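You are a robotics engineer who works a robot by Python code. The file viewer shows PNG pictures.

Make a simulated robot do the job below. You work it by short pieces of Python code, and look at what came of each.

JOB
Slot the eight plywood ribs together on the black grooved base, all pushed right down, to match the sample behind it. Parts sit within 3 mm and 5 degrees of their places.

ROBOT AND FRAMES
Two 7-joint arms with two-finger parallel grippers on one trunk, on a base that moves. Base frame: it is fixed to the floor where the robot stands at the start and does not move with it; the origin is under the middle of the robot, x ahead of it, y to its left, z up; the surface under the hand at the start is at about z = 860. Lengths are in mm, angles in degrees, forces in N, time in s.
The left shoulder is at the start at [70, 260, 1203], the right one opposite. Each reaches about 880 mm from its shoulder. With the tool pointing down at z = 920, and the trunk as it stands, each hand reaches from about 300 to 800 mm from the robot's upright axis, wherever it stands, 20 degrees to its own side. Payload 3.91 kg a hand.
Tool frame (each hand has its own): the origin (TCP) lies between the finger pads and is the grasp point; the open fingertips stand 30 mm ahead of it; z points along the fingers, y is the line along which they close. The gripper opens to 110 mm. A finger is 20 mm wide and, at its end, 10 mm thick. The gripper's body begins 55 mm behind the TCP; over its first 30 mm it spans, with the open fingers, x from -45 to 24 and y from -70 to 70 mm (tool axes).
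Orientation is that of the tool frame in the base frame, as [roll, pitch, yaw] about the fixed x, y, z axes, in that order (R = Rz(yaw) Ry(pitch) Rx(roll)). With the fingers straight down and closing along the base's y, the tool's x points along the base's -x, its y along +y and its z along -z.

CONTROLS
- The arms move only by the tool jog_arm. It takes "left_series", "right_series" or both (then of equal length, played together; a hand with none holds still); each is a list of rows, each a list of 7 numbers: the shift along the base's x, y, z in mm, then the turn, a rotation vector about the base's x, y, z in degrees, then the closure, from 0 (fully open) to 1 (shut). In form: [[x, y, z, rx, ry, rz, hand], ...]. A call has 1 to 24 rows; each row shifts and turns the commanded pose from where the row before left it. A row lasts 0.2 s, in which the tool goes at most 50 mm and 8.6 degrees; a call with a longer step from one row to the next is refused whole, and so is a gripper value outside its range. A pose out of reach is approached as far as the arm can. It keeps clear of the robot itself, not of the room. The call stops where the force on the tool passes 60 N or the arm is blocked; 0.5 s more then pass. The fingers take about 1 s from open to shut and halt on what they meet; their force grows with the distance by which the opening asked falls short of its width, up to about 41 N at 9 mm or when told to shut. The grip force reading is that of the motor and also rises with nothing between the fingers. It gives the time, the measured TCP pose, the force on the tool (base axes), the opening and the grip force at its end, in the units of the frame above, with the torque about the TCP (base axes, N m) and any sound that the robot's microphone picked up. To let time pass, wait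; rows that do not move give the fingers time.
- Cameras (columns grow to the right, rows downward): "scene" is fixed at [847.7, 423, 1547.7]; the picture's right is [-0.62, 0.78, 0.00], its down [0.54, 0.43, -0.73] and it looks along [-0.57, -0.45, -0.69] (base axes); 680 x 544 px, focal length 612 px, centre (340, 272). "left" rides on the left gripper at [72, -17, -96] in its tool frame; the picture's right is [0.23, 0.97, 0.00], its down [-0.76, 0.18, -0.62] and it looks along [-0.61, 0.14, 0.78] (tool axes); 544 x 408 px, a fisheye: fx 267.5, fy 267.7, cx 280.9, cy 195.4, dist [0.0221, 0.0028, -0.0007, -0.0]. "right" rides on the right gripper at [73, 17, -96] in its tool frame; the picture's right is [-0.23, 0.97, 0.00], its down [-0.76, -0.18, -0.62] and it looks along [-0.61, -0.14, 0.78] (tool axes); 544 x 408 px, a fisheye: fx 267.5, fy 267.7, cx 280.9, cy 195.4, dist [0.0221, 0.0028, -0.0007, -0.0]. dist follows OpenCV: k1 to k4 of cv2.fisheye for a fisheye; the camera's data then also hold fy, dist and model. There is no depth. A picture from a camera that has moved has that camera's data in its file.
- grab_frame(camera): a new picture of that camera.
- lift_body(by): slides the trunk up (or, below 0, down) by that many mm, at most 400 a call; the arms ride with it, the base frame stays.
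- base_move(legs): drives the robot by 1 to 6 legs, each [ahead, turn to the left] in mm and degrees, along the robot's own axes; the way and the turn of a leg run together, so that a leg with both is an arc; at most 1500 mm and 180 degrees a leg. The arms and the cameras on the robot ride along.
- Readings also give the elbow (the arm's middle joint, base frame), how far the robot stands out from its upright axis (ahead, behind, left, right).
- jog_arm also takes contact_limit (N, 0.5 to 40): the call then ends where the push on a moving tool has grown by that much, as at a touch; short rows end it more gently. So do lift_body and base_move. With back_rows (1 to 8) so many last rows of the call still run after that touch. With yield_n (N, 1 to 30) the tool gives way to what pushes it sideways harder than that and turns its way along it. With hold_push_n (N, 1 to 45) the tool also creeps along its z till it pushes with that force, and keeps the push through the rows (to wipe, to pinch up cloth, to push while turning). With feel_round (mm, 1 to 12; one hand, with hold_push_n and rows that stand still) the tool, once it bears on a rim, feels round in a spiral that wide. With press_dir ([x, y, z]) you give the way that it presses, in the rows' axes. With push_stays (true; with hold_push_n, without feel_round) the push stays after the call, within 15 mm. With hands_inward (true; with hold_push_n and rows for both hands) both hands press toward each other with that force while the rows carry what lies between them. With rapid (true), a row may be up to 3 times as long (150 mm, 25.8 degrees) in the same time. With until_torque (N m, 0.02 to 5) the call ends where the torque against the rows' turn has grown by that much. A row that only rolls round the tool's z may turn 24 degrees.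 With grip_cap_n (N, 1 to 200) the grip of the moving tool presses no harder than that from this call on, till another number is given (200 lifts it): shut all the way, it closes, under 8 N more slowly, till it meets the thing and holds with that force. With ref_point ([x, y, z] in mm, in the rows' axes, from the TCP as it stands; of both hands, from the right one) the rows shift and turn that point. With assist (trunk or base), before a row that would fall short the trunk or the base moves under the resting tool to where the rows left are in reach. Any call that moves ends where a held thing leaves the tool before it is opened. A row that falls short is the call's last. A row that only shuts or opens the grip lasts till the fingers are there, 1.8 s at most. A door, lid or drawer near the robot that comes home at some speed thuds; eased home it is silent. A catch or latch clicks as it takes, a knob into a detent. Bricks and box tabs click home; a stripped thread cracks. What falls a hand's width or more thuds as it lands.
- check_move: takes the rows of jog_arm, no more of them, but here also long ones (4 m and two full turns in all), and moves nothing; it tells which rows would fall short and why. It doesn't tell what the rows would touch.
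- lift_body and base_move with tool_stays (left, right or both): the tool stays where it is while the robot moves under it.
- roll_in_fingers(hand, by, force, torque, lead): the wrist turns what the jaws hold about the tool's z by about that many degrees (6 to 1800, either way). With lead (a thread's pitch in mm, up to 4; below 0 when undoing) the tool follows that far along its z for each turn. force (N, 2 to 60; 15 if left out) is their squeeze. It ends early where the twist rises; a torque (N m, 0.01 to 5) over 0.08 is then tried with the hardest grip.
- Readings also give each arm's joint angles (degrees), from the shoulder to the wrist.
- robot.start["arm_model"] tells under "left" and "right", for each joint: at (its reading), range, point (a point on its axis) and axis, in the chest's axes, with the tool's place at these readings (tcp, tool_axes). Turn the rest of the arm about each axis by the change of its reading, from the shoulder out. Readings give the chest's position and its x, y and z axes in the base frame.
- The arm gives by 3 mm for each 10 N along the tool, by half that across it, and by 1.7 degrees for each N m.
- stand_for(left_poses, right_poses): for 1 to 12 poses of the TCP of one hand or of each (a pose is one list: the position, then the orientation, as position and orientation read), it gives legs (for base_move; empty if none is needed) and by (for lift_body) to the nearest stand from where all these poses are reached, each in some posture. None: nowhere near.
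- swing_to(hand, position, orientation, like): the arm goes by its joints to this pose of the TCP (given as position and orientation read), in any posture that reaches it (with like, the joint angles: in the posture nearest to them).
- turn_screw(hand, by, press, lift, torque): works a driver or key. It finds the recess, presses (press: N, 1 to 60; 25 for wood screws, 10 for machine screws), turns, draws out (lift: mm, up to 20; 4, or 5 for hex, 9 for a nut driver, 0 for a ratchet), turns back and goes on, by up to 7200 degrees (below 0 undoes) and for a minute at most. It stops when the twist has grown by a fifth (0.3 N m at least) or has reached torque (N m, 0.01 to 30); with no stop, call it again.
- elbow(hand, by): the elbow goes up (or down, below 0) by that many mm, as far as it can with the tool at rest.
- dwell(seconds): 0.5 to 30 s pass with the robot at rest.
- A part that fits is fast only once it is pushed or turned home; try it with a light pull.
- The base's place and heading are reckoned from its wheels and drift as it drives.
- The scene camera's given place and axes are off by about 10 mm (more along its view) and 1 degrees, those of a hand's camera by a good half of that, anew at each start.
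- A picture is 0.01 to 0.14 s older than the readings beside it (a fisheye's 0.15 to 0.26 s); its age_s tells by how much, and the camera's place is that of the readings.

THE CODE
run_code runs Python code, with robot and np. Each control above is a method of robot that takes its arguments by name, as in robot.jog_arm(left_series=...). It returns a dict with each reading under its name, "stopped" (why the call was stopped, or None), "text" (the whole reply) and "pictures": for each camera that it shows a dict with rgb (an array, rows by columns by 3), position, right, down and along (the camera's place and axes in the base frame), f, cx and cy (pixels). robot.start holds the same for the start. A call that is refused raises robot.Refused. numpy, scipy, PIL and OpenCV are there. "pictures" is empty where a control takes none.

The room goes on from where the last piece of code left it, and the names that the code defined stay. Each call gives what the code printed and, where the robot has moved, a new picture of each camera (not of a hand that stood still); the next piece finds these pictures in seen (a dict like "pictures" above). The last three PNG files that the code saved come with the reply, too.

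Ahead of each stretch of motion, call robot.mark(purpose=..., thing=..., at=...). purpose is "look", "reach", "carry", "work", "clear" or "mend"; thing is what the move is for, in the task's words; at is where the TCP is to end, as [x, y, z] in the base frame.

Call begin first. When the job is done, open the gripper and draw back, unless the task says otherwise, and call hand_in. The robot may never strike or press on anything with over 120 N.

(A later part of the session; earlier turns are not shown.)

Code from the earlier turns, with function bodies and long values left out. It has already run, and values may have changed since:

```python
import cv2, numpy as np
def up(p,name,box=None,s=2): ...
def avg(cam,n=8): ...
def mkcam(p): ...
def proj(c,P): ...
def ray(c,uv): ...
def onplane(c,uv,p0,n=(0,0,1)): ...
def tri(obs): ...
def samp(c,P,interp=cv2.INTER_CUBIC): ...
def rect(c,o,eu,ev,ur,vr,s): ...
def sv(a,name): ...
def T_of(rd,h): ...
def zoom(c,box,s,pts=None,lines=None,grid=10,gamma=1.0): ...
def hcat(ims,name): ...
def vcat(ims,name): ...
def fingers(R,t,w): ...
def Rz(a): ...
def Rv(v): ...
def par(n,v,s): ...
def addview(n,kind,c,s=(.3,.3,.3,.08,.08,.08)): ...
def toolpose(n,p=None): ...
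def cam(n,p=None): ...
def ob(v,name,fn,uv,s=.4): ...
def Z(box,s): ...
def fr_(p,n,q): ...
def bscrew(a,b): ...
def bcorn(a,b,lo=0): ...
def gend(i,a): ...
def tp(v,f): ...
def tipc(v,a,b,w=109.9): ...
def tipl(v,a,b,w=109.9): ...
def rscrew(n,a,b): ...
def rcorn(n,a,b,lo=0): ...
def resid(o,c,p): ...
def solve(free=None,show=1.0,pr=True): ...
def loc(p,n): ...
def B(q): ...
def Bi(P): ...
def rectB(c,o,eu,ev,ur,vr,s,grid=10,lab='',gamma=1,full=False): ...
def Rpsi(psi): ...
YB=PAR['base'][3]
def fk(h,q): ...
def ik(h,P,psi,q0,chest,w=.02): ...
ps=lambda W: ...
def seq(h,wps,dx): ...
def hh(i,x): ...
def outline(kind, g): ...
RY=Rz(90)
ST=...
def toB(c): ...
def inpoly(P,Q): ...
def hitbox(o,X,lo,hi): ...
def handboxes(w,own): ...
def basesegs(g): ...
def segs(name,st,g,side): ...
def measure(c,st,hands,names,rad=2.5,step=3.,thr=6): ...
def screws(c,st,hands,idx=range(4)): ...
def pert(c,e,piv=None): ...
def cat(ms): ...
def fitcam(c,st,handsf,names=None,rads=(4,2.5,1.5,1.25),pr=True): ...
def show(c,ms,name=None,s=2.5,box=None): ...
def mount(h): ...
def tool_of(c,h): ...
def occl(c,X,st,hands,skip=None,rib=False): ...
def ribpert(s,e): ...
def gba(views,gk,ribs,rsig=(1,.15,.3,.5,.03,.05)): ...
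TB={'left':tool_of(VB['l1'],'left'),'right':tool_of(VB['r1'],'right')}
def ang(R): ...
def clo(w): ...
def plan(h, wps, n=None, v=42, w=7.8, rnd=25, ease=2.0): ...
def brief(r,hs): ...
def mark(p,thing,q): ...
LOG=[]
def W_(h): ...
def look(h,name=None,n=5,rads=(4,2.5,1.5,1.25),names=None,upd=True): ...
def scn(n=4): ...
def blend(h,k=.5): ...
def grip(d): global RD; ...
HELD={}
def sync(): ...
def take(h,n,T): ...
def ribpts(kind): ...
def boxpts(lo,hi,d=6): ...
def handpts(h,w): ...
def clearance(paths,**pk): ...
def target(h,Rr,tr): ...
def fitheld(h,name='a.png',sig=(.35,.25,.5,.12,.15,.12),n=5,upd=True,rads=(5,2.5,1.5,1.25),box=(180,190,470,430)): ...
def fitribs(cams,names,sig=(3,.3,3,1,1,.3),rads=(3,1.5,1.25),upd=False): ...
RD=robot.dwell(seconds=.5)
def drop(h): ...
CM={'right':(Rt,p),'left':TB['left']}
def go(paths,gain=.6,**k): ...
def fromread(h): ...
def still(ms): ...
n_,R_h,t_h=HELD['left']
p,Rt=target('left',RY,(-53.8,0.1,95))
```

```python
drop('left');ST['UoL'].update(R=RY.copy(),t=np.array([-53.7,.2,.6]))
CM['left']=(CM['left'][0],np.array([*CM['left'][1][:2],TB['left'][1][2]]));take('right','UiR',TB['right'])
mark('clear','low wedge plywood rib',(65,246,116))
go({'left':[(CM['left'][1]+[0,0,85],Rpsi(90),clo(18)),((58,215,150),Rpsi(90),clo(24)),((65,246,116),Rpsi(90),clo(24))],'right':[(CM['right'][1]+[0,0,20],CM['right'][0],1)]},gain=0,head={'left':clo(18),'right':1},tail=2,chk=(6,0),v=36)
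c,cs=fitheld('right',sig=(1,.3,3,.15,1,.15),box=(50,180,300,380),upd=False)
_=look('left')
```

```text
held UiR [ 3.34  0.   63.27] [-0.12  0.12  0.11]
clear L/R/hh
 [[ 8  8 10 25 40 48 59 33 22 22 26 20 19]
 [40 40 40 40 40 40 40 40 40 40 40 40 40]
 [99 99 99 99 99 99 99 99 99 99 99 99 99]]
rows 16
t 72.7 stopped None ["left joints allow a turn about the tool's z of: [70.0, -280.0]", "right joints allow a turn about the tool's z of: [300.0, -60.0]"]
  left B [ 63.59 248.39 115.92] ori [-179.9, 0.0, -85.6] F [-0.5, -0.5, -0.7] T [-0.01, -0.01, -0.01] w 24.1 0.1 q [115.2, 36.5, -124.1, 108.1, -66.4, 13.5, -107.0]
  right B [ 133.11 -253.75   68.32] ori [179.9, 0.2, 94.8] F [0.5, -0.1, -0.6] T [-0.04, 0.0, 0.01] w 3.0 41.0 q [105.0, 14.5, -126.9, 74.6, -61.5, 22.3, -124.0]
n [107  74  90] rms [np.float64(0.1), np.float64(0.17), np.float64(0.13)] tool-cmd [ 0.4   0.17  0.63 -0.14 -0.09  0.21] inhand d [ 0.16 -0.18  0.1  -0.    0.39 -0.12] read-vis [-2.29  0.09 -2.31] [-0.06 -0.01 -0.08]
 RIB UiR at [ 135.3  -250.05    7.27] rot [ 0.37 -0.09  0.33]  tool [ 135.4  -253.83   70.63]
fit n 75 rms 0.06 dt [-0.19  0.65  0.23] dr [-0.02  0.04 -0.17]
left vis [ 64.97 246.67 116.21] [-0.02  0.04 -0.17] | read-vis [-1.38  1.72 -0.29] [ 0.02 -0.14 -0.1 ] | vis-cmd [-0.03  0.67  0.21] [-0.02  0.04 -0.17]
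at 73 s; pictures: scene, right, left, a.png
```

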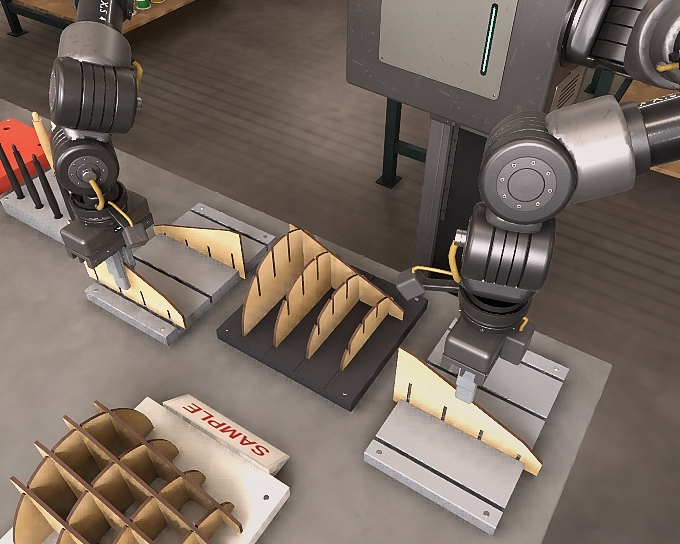

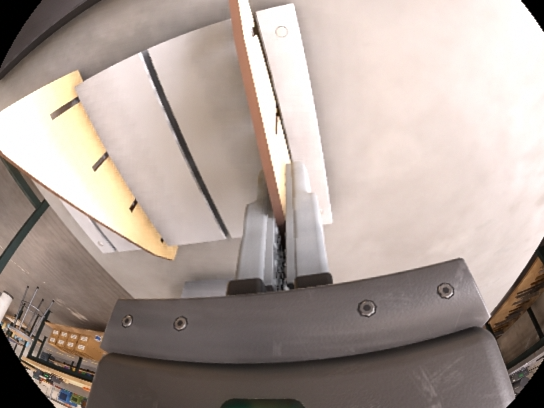

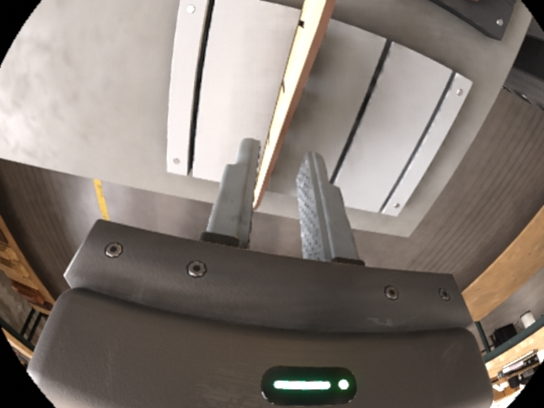

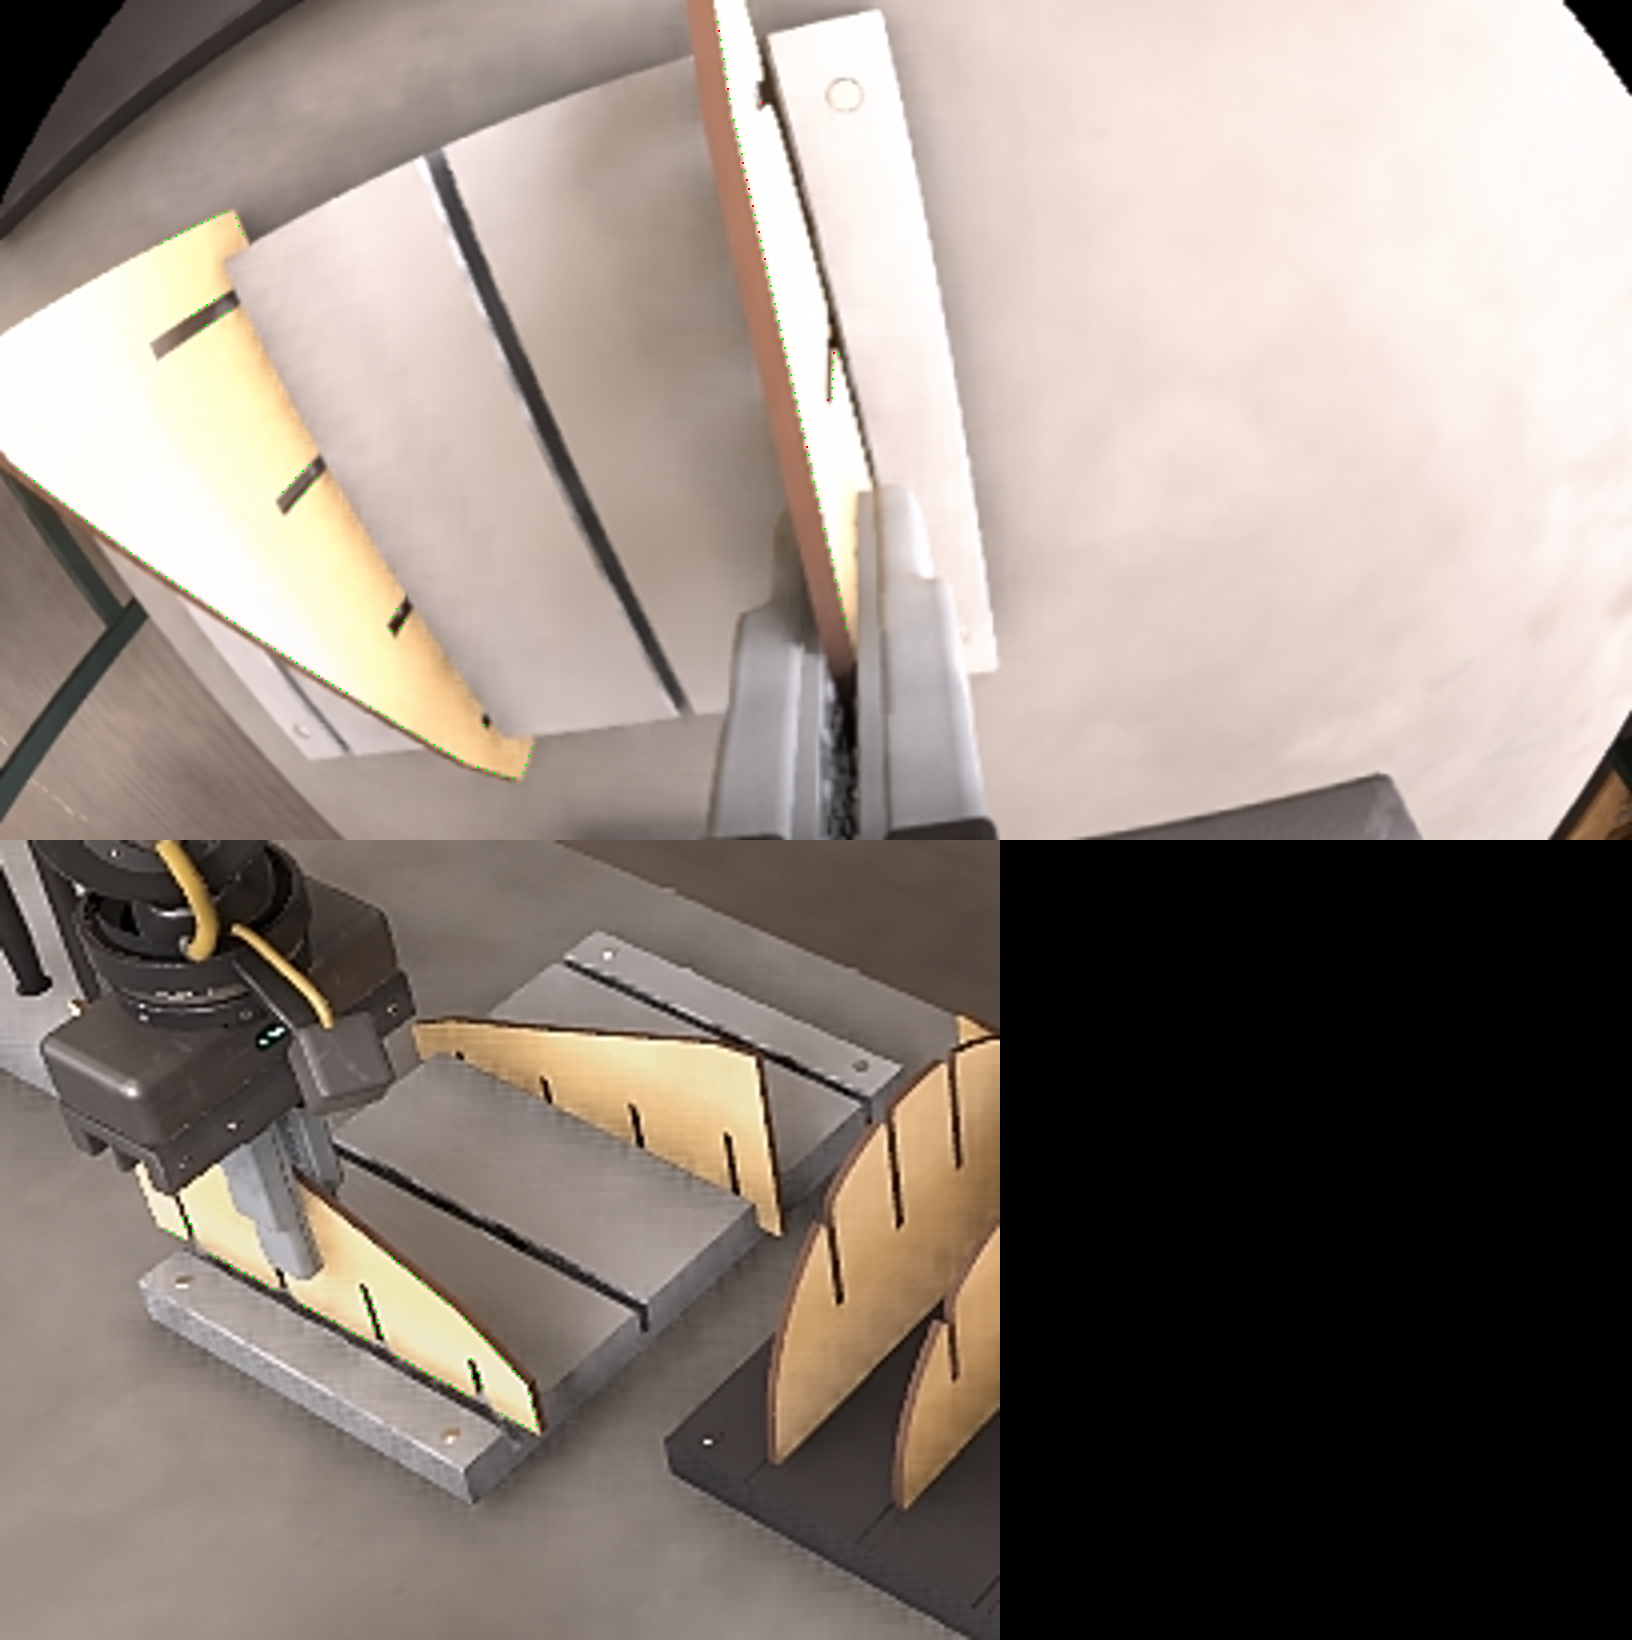

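```python
p,Rt=target('right',RY,(-17.8,0,118));blend('left')
mark('carry','tall wedge plywood rib',p)
go({'right':[((115,-235,205),Rt,1),(p+[0,0,22],Rt,1),(p,Rt,1)],'left':[((65,246,50),Rpsi(90),clo(18))]},gain={'right':0,'left':.5},tail=2,chk=(5,0),v=40,rnd=40)
c,cs=fitheld('right',sig=(.5,.3,1,.15,.3,.15),box=(180,130,470,400));print(HELD['right'][2],ang(HELD['right'][1]@np.round(HELD['right'][1]).T))
_=look('left')
_=clearance({'right':[(p-[0,0,120],Rt,1)]})
```

```text
clear L/R/hh
 [[18 17 14 11 11 10 10  9  9  9  9  9  9]
 [41 42 46 51 66 57 47 39 33 29 29 18  9]
 [99 99 99 99 99 99 99 99 99 97 85 80 80]]
rows 15
t 75.9 stopped None ["left joints allow a turn about the tool's z of: [70.0, -280.0]", "right joints allow a turn about the tool's z of: [250.0, -100.0]"]
  right B [-22.42  -3.44 180.42] ori [179.9, 0.2, 94.8] F [0.8, 0.4, 0.0] T [0.01, -0.03, 0.0] w 3.0 40.6 q [118.0, -5.3, -106.9, 98.6, -66.5, 24.7, -80.2]
  left B [ 65.34 247.74  49.72] ori [-179.7, -0.3, -85.6] F [1.2, -0.7, 0.7] T [0.0, 0.02, 0.03] w 17.9 0.0 q [107.0, 36.3, -125.4, 105.9, -61.8, 6.4, -108.4]
n [189  73 164] rms [np.float64(0.21), np.float64(0.16), np.float64(0.17)] tool-cmd [-2.09 -0.57 -0.31 -0.03 -0.06  0.18] inhand d [ 0.4  -0.17  0.02  0.    0.19 -0.2 ] read-vis [-2.53  0.33 -0.54] [-0.05 -0.04 -0.05]
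 RIB UiR at [-20.02   0.   117.67] rot [ 0.16 -0.06  0.38]  tool [-19.89  -3.77 180.96]
[ 3.94 -0.19 63.28] [ 0.    0.31 -0.2 ]
fit n 108 rms 0.13 dt [-0.71  2.1   0.24] dr [-0.11 -0.42 -0.11]
left vis [ 65.16 247.95  49.97] [-0.11 -0.42 -0.11] | read-vis [ 0.18 -0.2  -0.25] [-0.19  0.12 -0.16] | vis-cmd [ 0.16  1.95 -0.03] [-0.11 -0.42 -0.11]
clear L/R/hh
 [[ 8  8  8  8  8]
 [ 4  2  2  2  2]
 [80 57 42 42 41]]
at 76 s; pictures: scene, right, left, a.png
```

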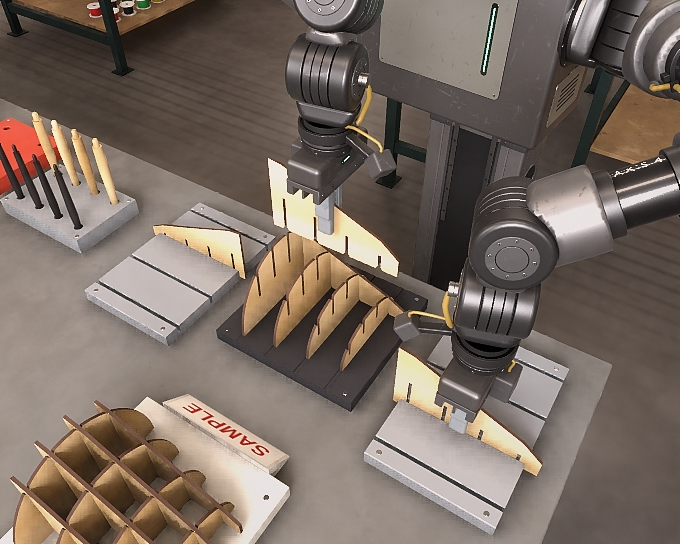

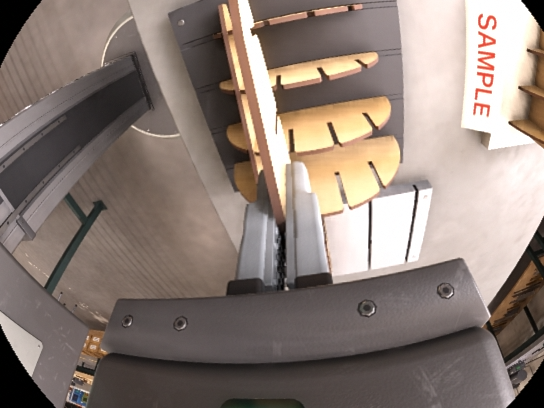

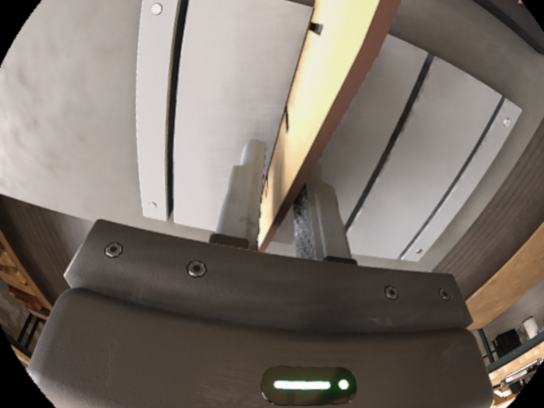

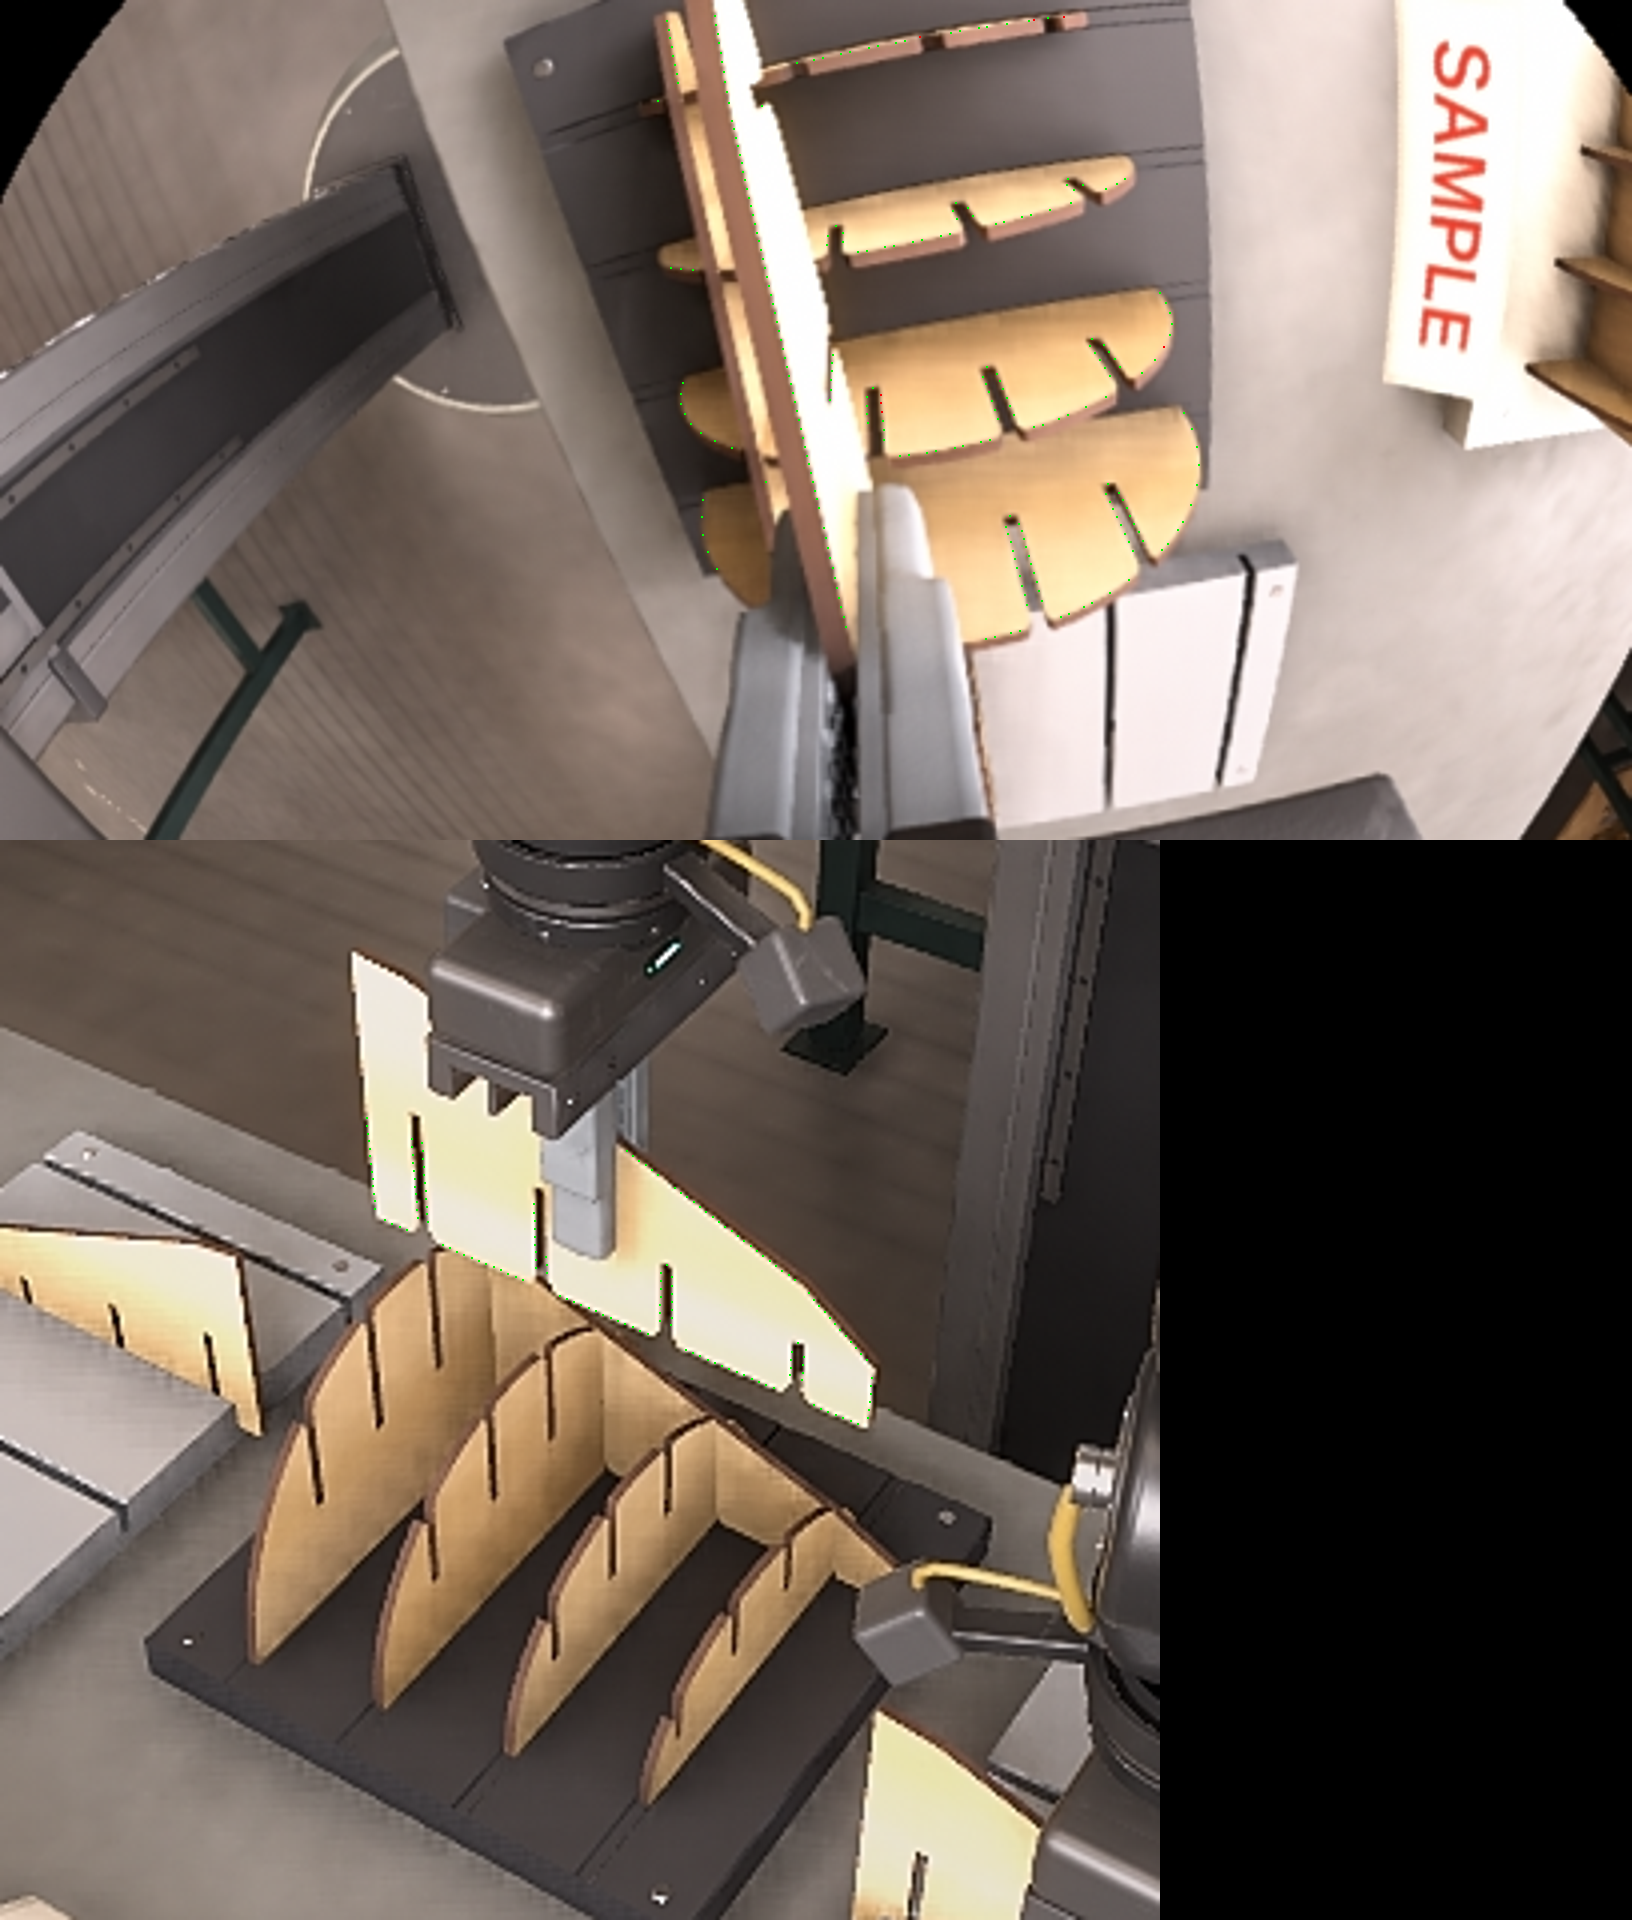

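```python
p,Rt=target('right',RY,(-17.7,0.2,113))
mark('work','tall wedge plywood rib',p-[0,0,113])
go({'right':[(p,Rt,1),(p-[0,0,120],Rt,1)]},gain=.65,tail=2,v=6.5,rnd=.3,kw=dict(contact_limit=16))
fromread('right')
c,cs=fitheld('right',rads=(6,4,2.5,1.5,1.25),sig=(.7,.3,1,.15,.3,.15),box=(200,140,490,400));print(HELD['right'][2],ang(HELD['right'][1]@np.round(HELD['right'][1]).T))
```

```text
rows 24
t 81.8 stopped stopped in row 23 (right hand): the force on the tool changed by as much as was asked; the commanded pose now lies on the row's line, as far along as the tool got ["right joints allow a turn about the tool's z of: [260.0, -100.0]", "stopped in row 23 (right hand): the force on the tool changed by as much as was asked; the commanded pose now lies on the row's line, as far along as the tool got"]
  right B [-18.51  -3.46  63.32] ori [-179.8, 0.2, 94.4] F [-1.3, 0.4, 0.7] T [-0.06, 0.01, -0.01] w 3.0 41.1 q [105.1, -8.0, -114.6, 96.1, -62.2, 12.3, -80.7]
n [322  55  21] rms [np.float64(0.16), np.float64(0.13), np.float64(0.05)] tool-cmd [ 0.25 -0.03 -0.53  0.09  0.05  0.03] inhand d [-0.03  0.01  0.01  0.01  0.01 -0.02] read-vis [-1.23 -0.03 -0.17] [ 0.02  0.16 -0.11]
 RIB UiR at [-17.5    0.25   0.18] rot [0.1  0.06 0.06]  tool [-17.28  -3.43  63.49]
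[ 3.92 -0.19 63.29] [ 0.01  0.32 -0.22]
at 82 s; pictures: scene, right, a.png
```

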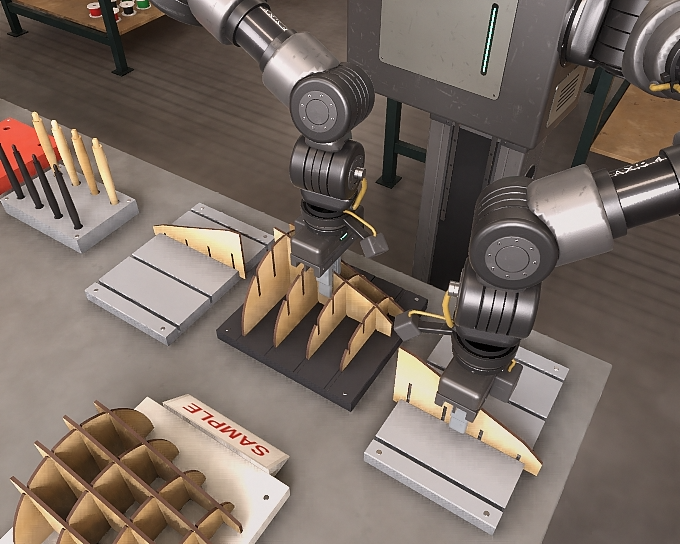

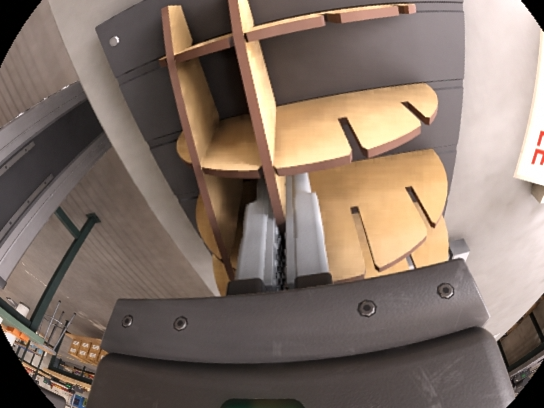

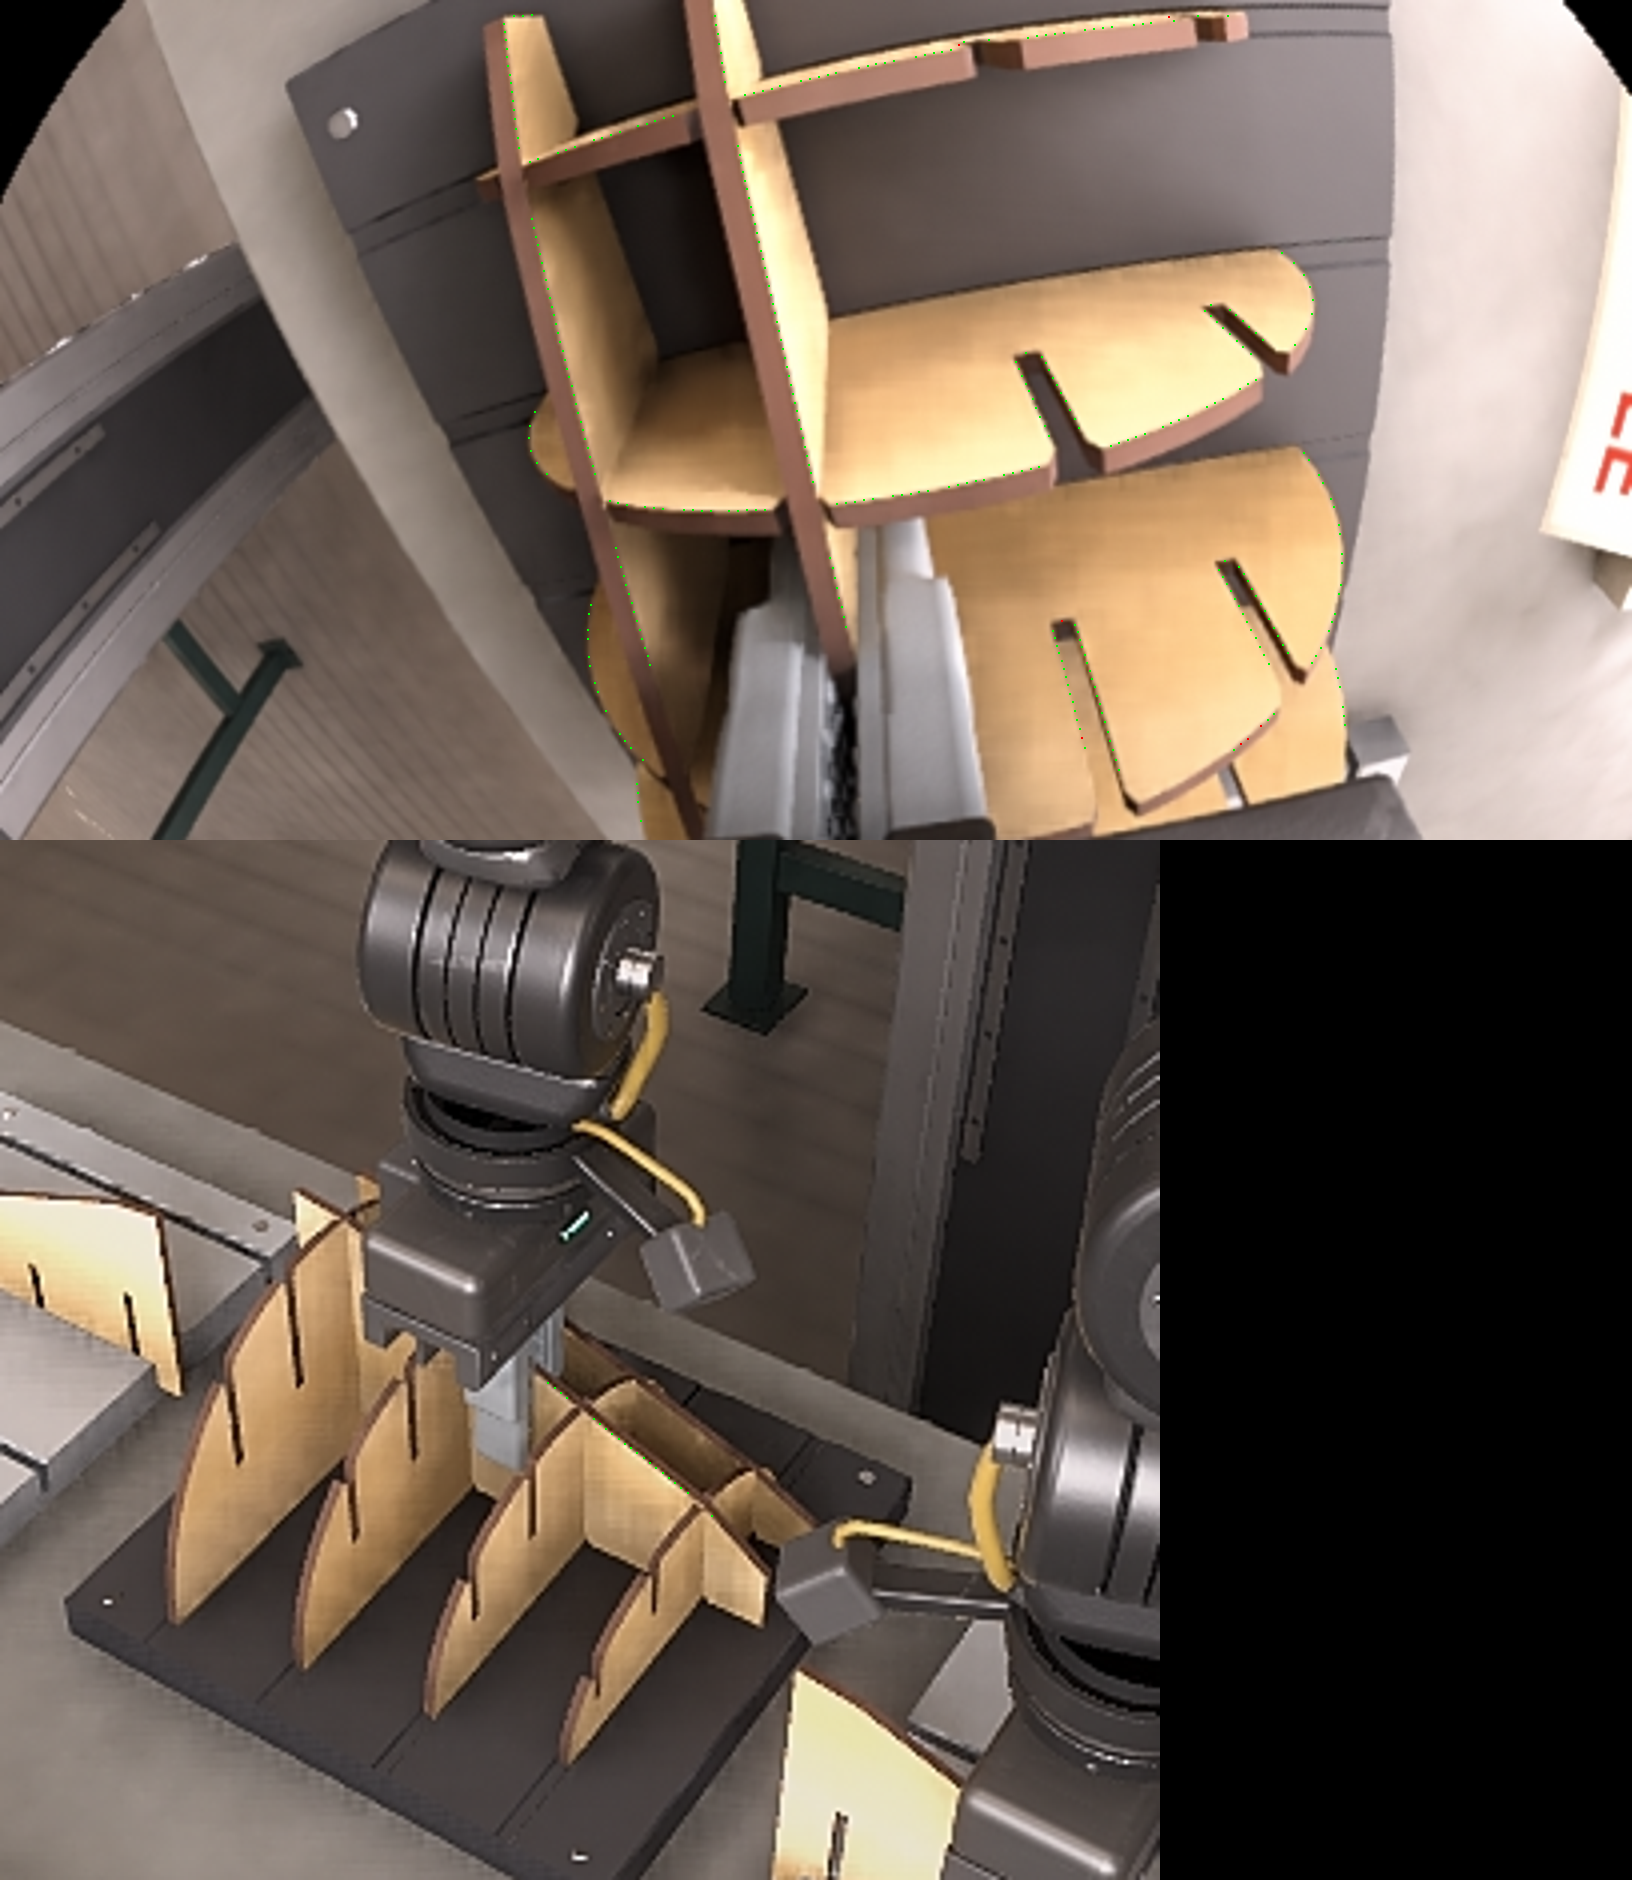

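```python
drop('right')
CM['right']=(CM['right'][0],np.array([*CM['right'][1][:2],TB['right'][1][2]]));take('left','UiL',TB['left'])
mark('clear','tall wedge plywood rib',(-5,-272,90))
go({'right':[(CM['right'][1]+[0,0,108],Rpsi(-90),clo(18)),((-6,-215,150),Rpsi(-90),clo(24)),((-5,-272,90),Rpsi(-90),clo(24))],'left':[(CM['left'][1]+[0,0,20],CM['left'][0],1)]},gain=0,head={'right':clo(18),'left':1},tail=2,chk=(6,0),v=38)
c,cs=fitheld('left',sig=(1,.3,3,.15,1,.15),box=(350,280,600,500),upd=False)
_=look('right')
```

```text
held UiL [-2.28  0.   63.  ] [-0.43 -0.11 -0.1 ]
clear L/R/hh
 [[77 77 77 77 77 77 77 77 77 77 77 77 77]
 [ 8  8  9 30 31 22 21 34 44 44 32 23 20]
 [40 41 42 62 83 99 99 99 99 99 99 99 99]]
rows 16
t 85.7 stopped None ["left joints allow a turn about the tool's z of: [70.0, -280.0]", "right joints allow a turn about the tool's z of: [280.0, -70.0]"]
  right B [  -5.28 -272.43   87.72] ori [179.9, -0.1, 94.4] F [-0.9, -0.5, 0.4] T [-0.03, 0.0, -0.04] w 24.1 0.2 q [110.8, 30.4, -121.4, 113.8, -64.2, 8.3, -104.2]
  left B [ 63.35 248.01  70.42] ori [-179.6, -0.3, -85.6] F [1.1, 0.1, 0.0] T [0.0, 0.01, 0.01] w 2.9 41.9 q [109.4, 36.7, -124.6, 107.0, -63.5, 8.2, -107.8]
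Traceback (most recent call last):
  File "code44", line 6, in <module>
    c,cs=fitheld('left',sig=(1,.3,3,.15,1,.15),box=(350,280,600,500),upd=False)
         ~~~~~~~^^^^^^^^^^^^^^^^^^^^^^^^^^^^^^^^^^^^^^^^^^^^^^^^^^^^^^^^^^^^^^^
  File "code19", line 42, in fitheld
    A1,A2,A3=cat(m1),cat(m2),cat(m3);L2=(A2[0]-st[nm]['t'])@st[nm]['R'];L3=(A3[0]-st[nm]['t'])@st[nm]['R']
             ~~~^^^^
  File "code13", line 125, in cat
    def cat(ms): return [np.concatenate([m[k] for m in ms]) for k in('X','uv','n','w')]
                         ~~~~~~~~~~~~~~^^^^^^^^^^^^^^^^^^^^
ValueError: need at least one array to concatenate
at 86 s; pictures: scene, right, left
```

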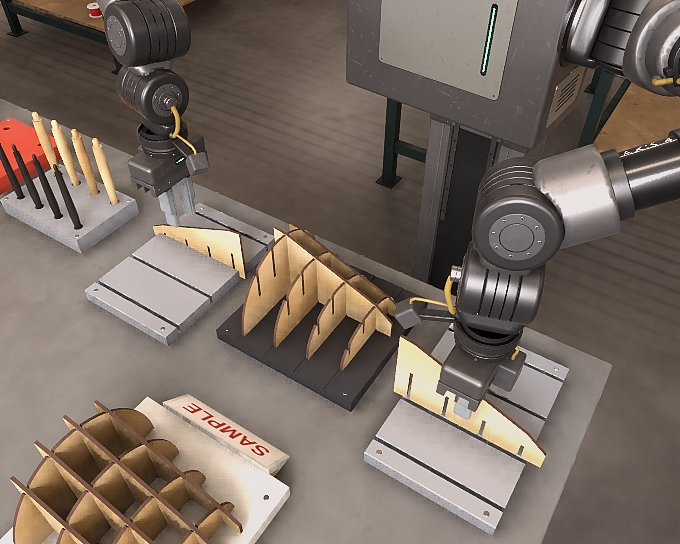

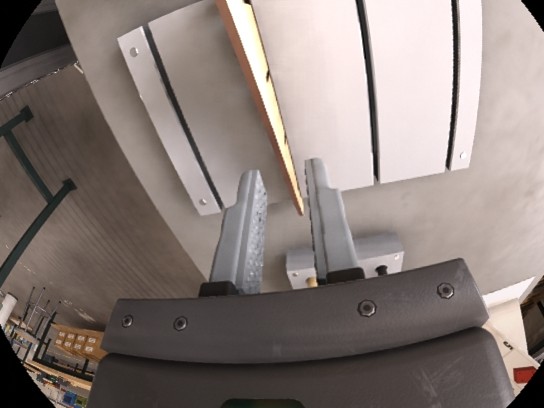

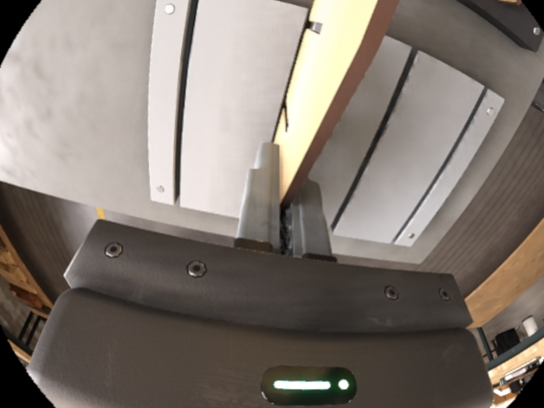

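```python
n_,R_h,t_h=HELD['left'];HELD['left']=(n_,Rv([.2,-.15,-.07])@np.round(R_h),np.array([t_h[0],-.12,t_h[2]]))
p,Rt=target('left',RY,(18.2,0.2,118))
mark('carry','second tall wedge plywood rib',p)
go({'left':[((55,215,160),Rt,1),(p+[0,60,20],Rt,1),(p+[0,0,16],Rt,1),(p,Rt,1)]},gain=0,tail=2,chk=(4,0),v=38,rnd=35)
c,cs=fitheld('left',sig=(.6,.3,1,.15,.3,.15),box=(180,130,470,400));print(HELD['left'][2],ang(HELD['left'][1]@np.round(HELD['left'][1]).T))
_=clearance({'left':[(p-[0,0,120],Rt,1)]})
```

```text
clear L/R/hh
 [[74 66 63 61 62 53 47 43 25 17  9]
 [20 20 20 20 20 20 20 20 20 20 20]
 [99 99 99 99 99 99 99 99 81 57 57]]
rows 13
t 88.3 stopped None ["left joints allow a turn about the tool's z of: [100.0, -250.0]"]
  left B [ 18.92   1.51 181.92] ori [180.0, -0.7, -85.5] F [-1.0, 0.1, -0.4] T [0.01, -0.03, -0.01] w 2.9 41.2 q [116.8, 5.8, -109.2, 101.0, -68.2, 23.0, -80.0]
n [ 74  99 175] rms [np.float64(0.62), np.float64(0.37), np.float64(0.25)] tool-cmd [ 0.32 -2.03  0.65 -0.51 -0.5   0.01] inhand d [-2.04 -0.13  2.27 -0.04 -0.52  0.11] read-vis [0.3  5.46 0.26] [-0.04  0.3  -0.11]
 RIB UiL at [ 19.18   0.2  116.36] rot [ 0.01 -0.46 -0.1 ]  tool [ 18.62  -3.95 181.66]
[-4.9  -0.2  65.25] [ 0.16 -0.67  0.04]
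clear L/R/hh
 [[ 4  2  1  1  1]
 [20 20 20 20 20]
 [57 43 42 42 42]]
at 88 s; pictures: scene, left, a.png
```

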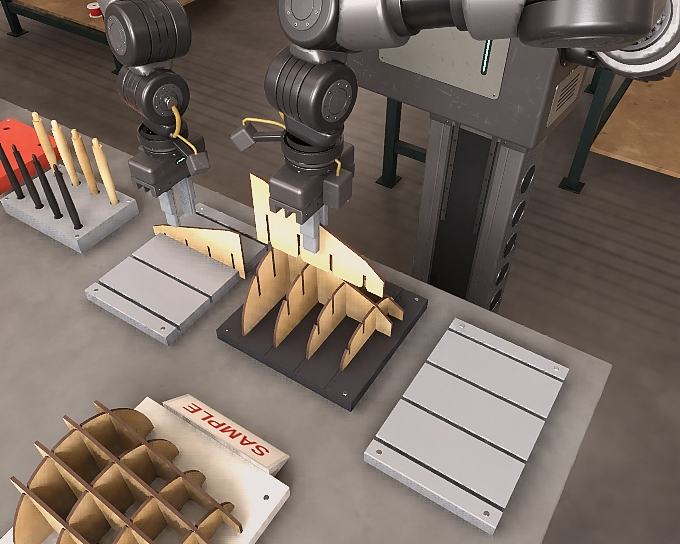

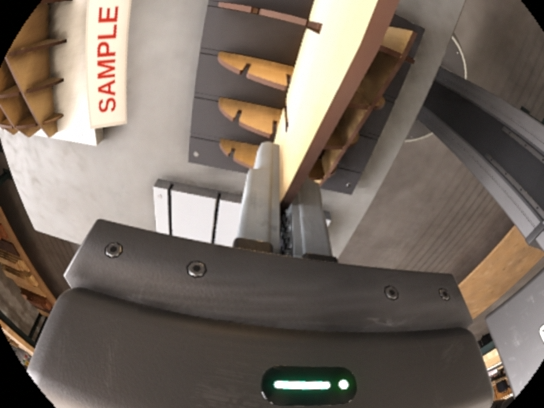

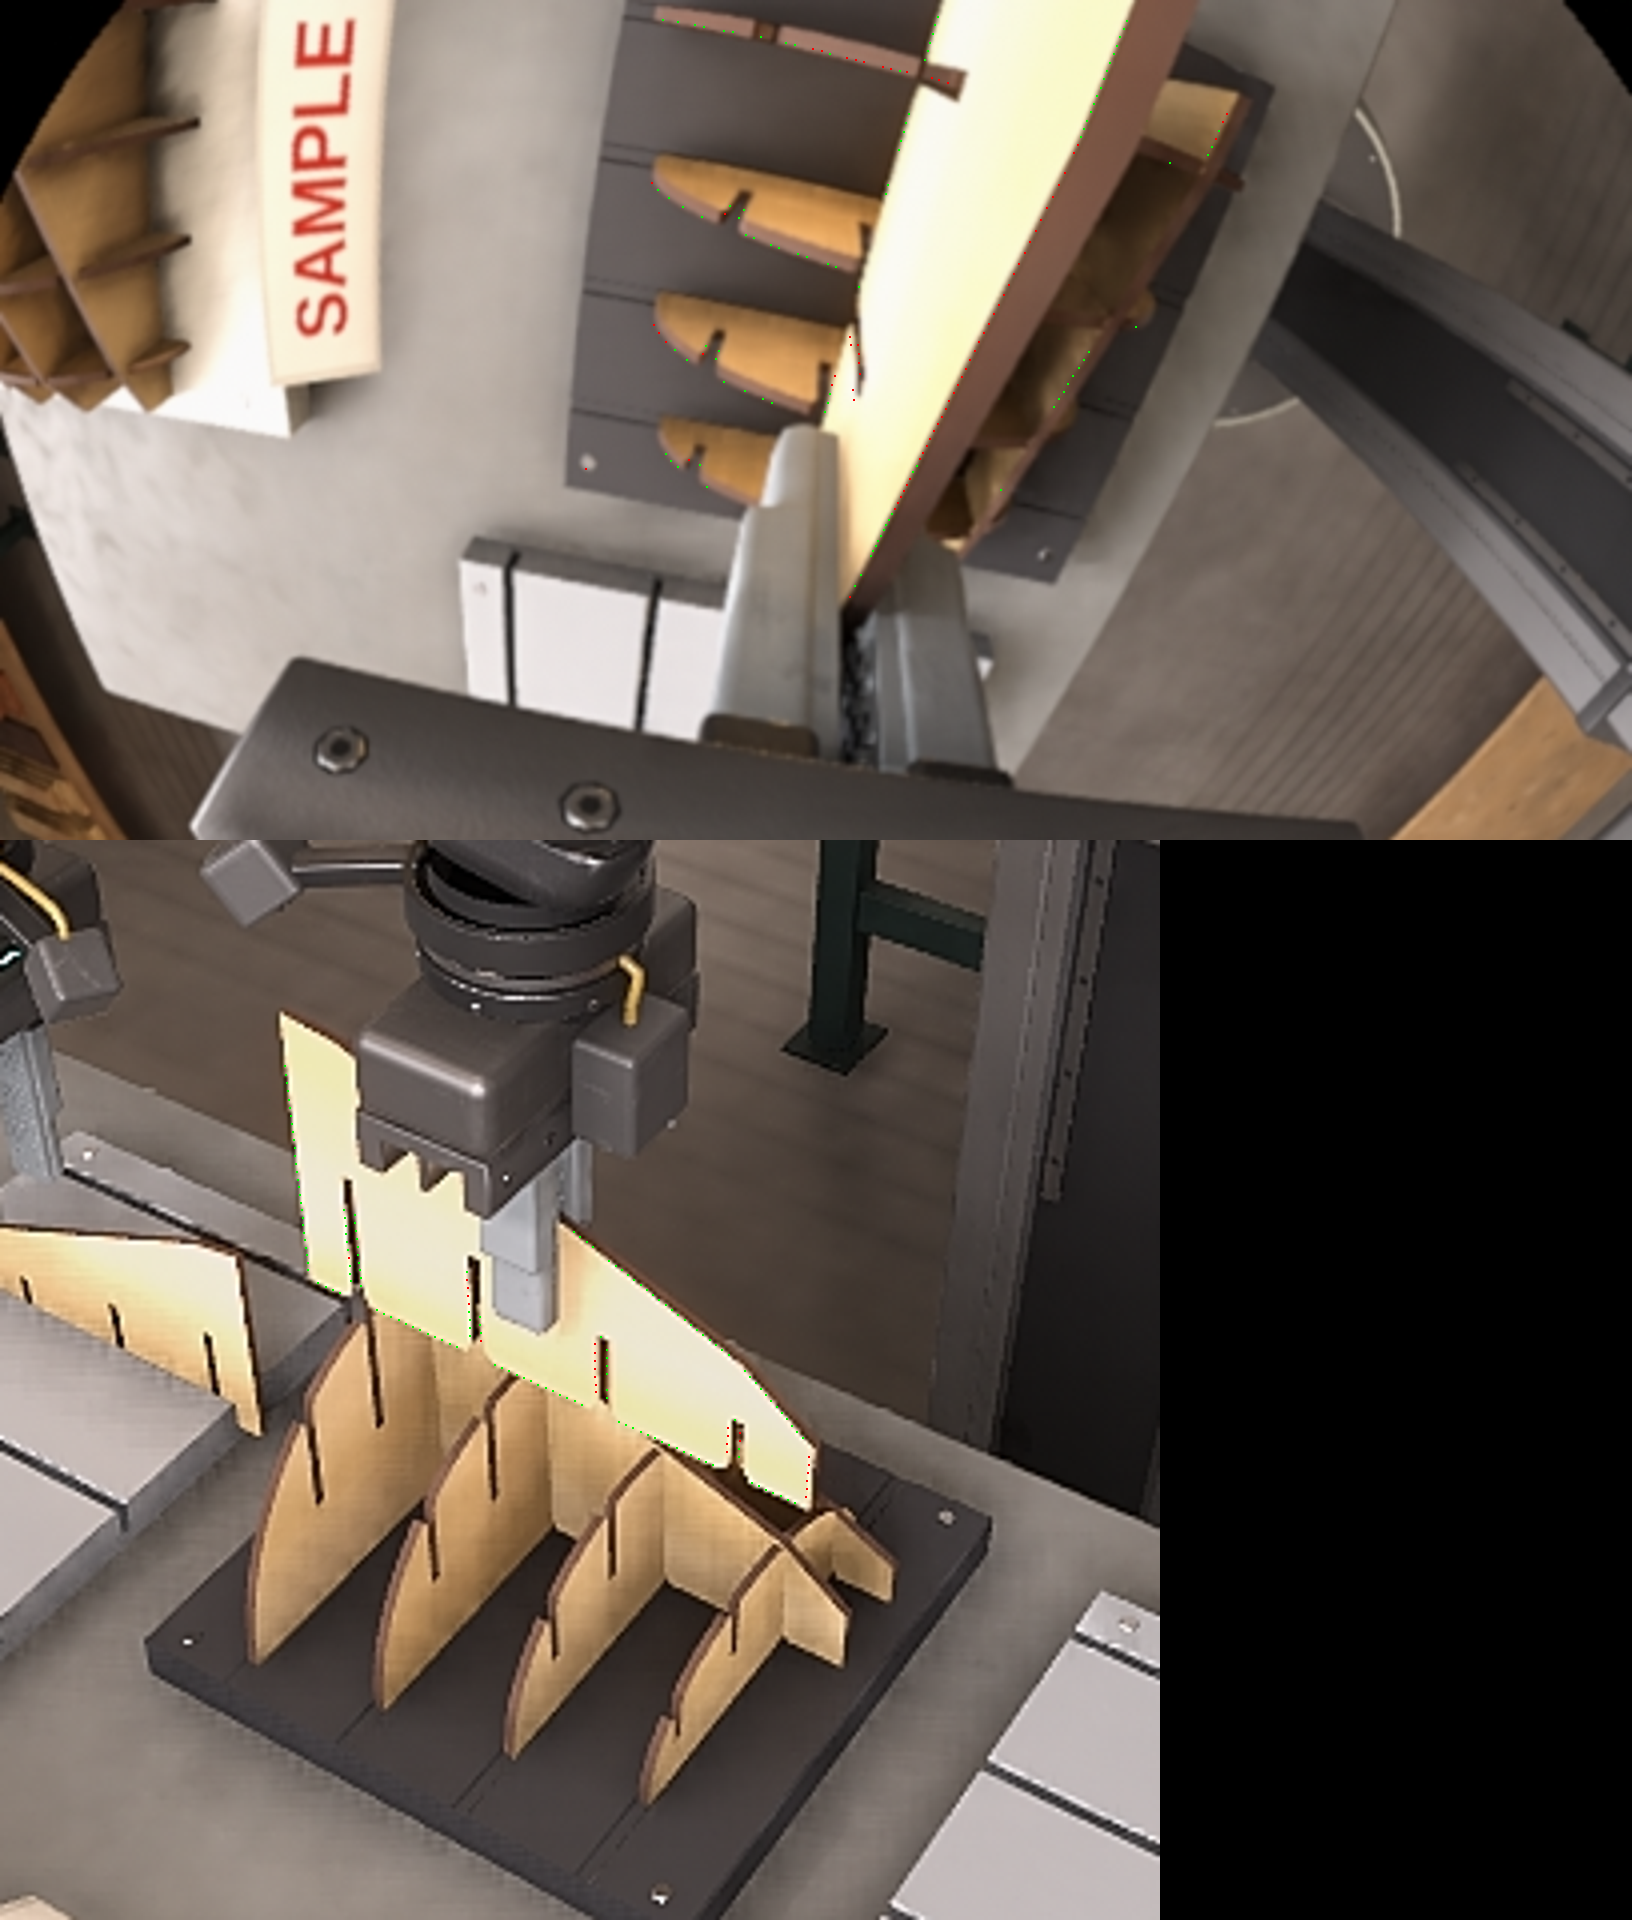

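```python
LOG.pop()
HELD['left']=(n_,Rv([.2,-.15,-.07])@np.round(R_h),np.array([t_h[0],-.12,t_h[2]]))
TB['left']=(Rz(-YB)@T_of(RD,'left')[0],p+[1,2.2,.5])
c,cs=fitheld('left',sig=(.6,.3,1,.15,.3,.15),rads=(2.2,2,1.5,1.25),box=(180,130,470,400));print(HELD['left'][2],ang(HELD['left'][1]@np.round(HELD['left'][1]).T))
```

```text
n [ 86  99 171] rms [np.float64(0.35), np.float64(0.12), np.float64(0.23)] tool-cmd [ 0.74 -0.65  0.85  0.01 -0.06  0.12] inhand d [ 0.08 -0.03  1.83 -0.04 -0.24 -0.03] read-vis [-1.11  1.87 -0.44] [-0.01  0.06 -0.12]
 RIB UiL at [ 20.2    1.33 117.52] rot [-0.3  -0.21  0.05]  tool [ 20.03  -0.37 182.36]
[-2.47 -0.1  64.82] [ 0.16 -0.39 -0.1 ]
at 88 s; pictures: a.png
```

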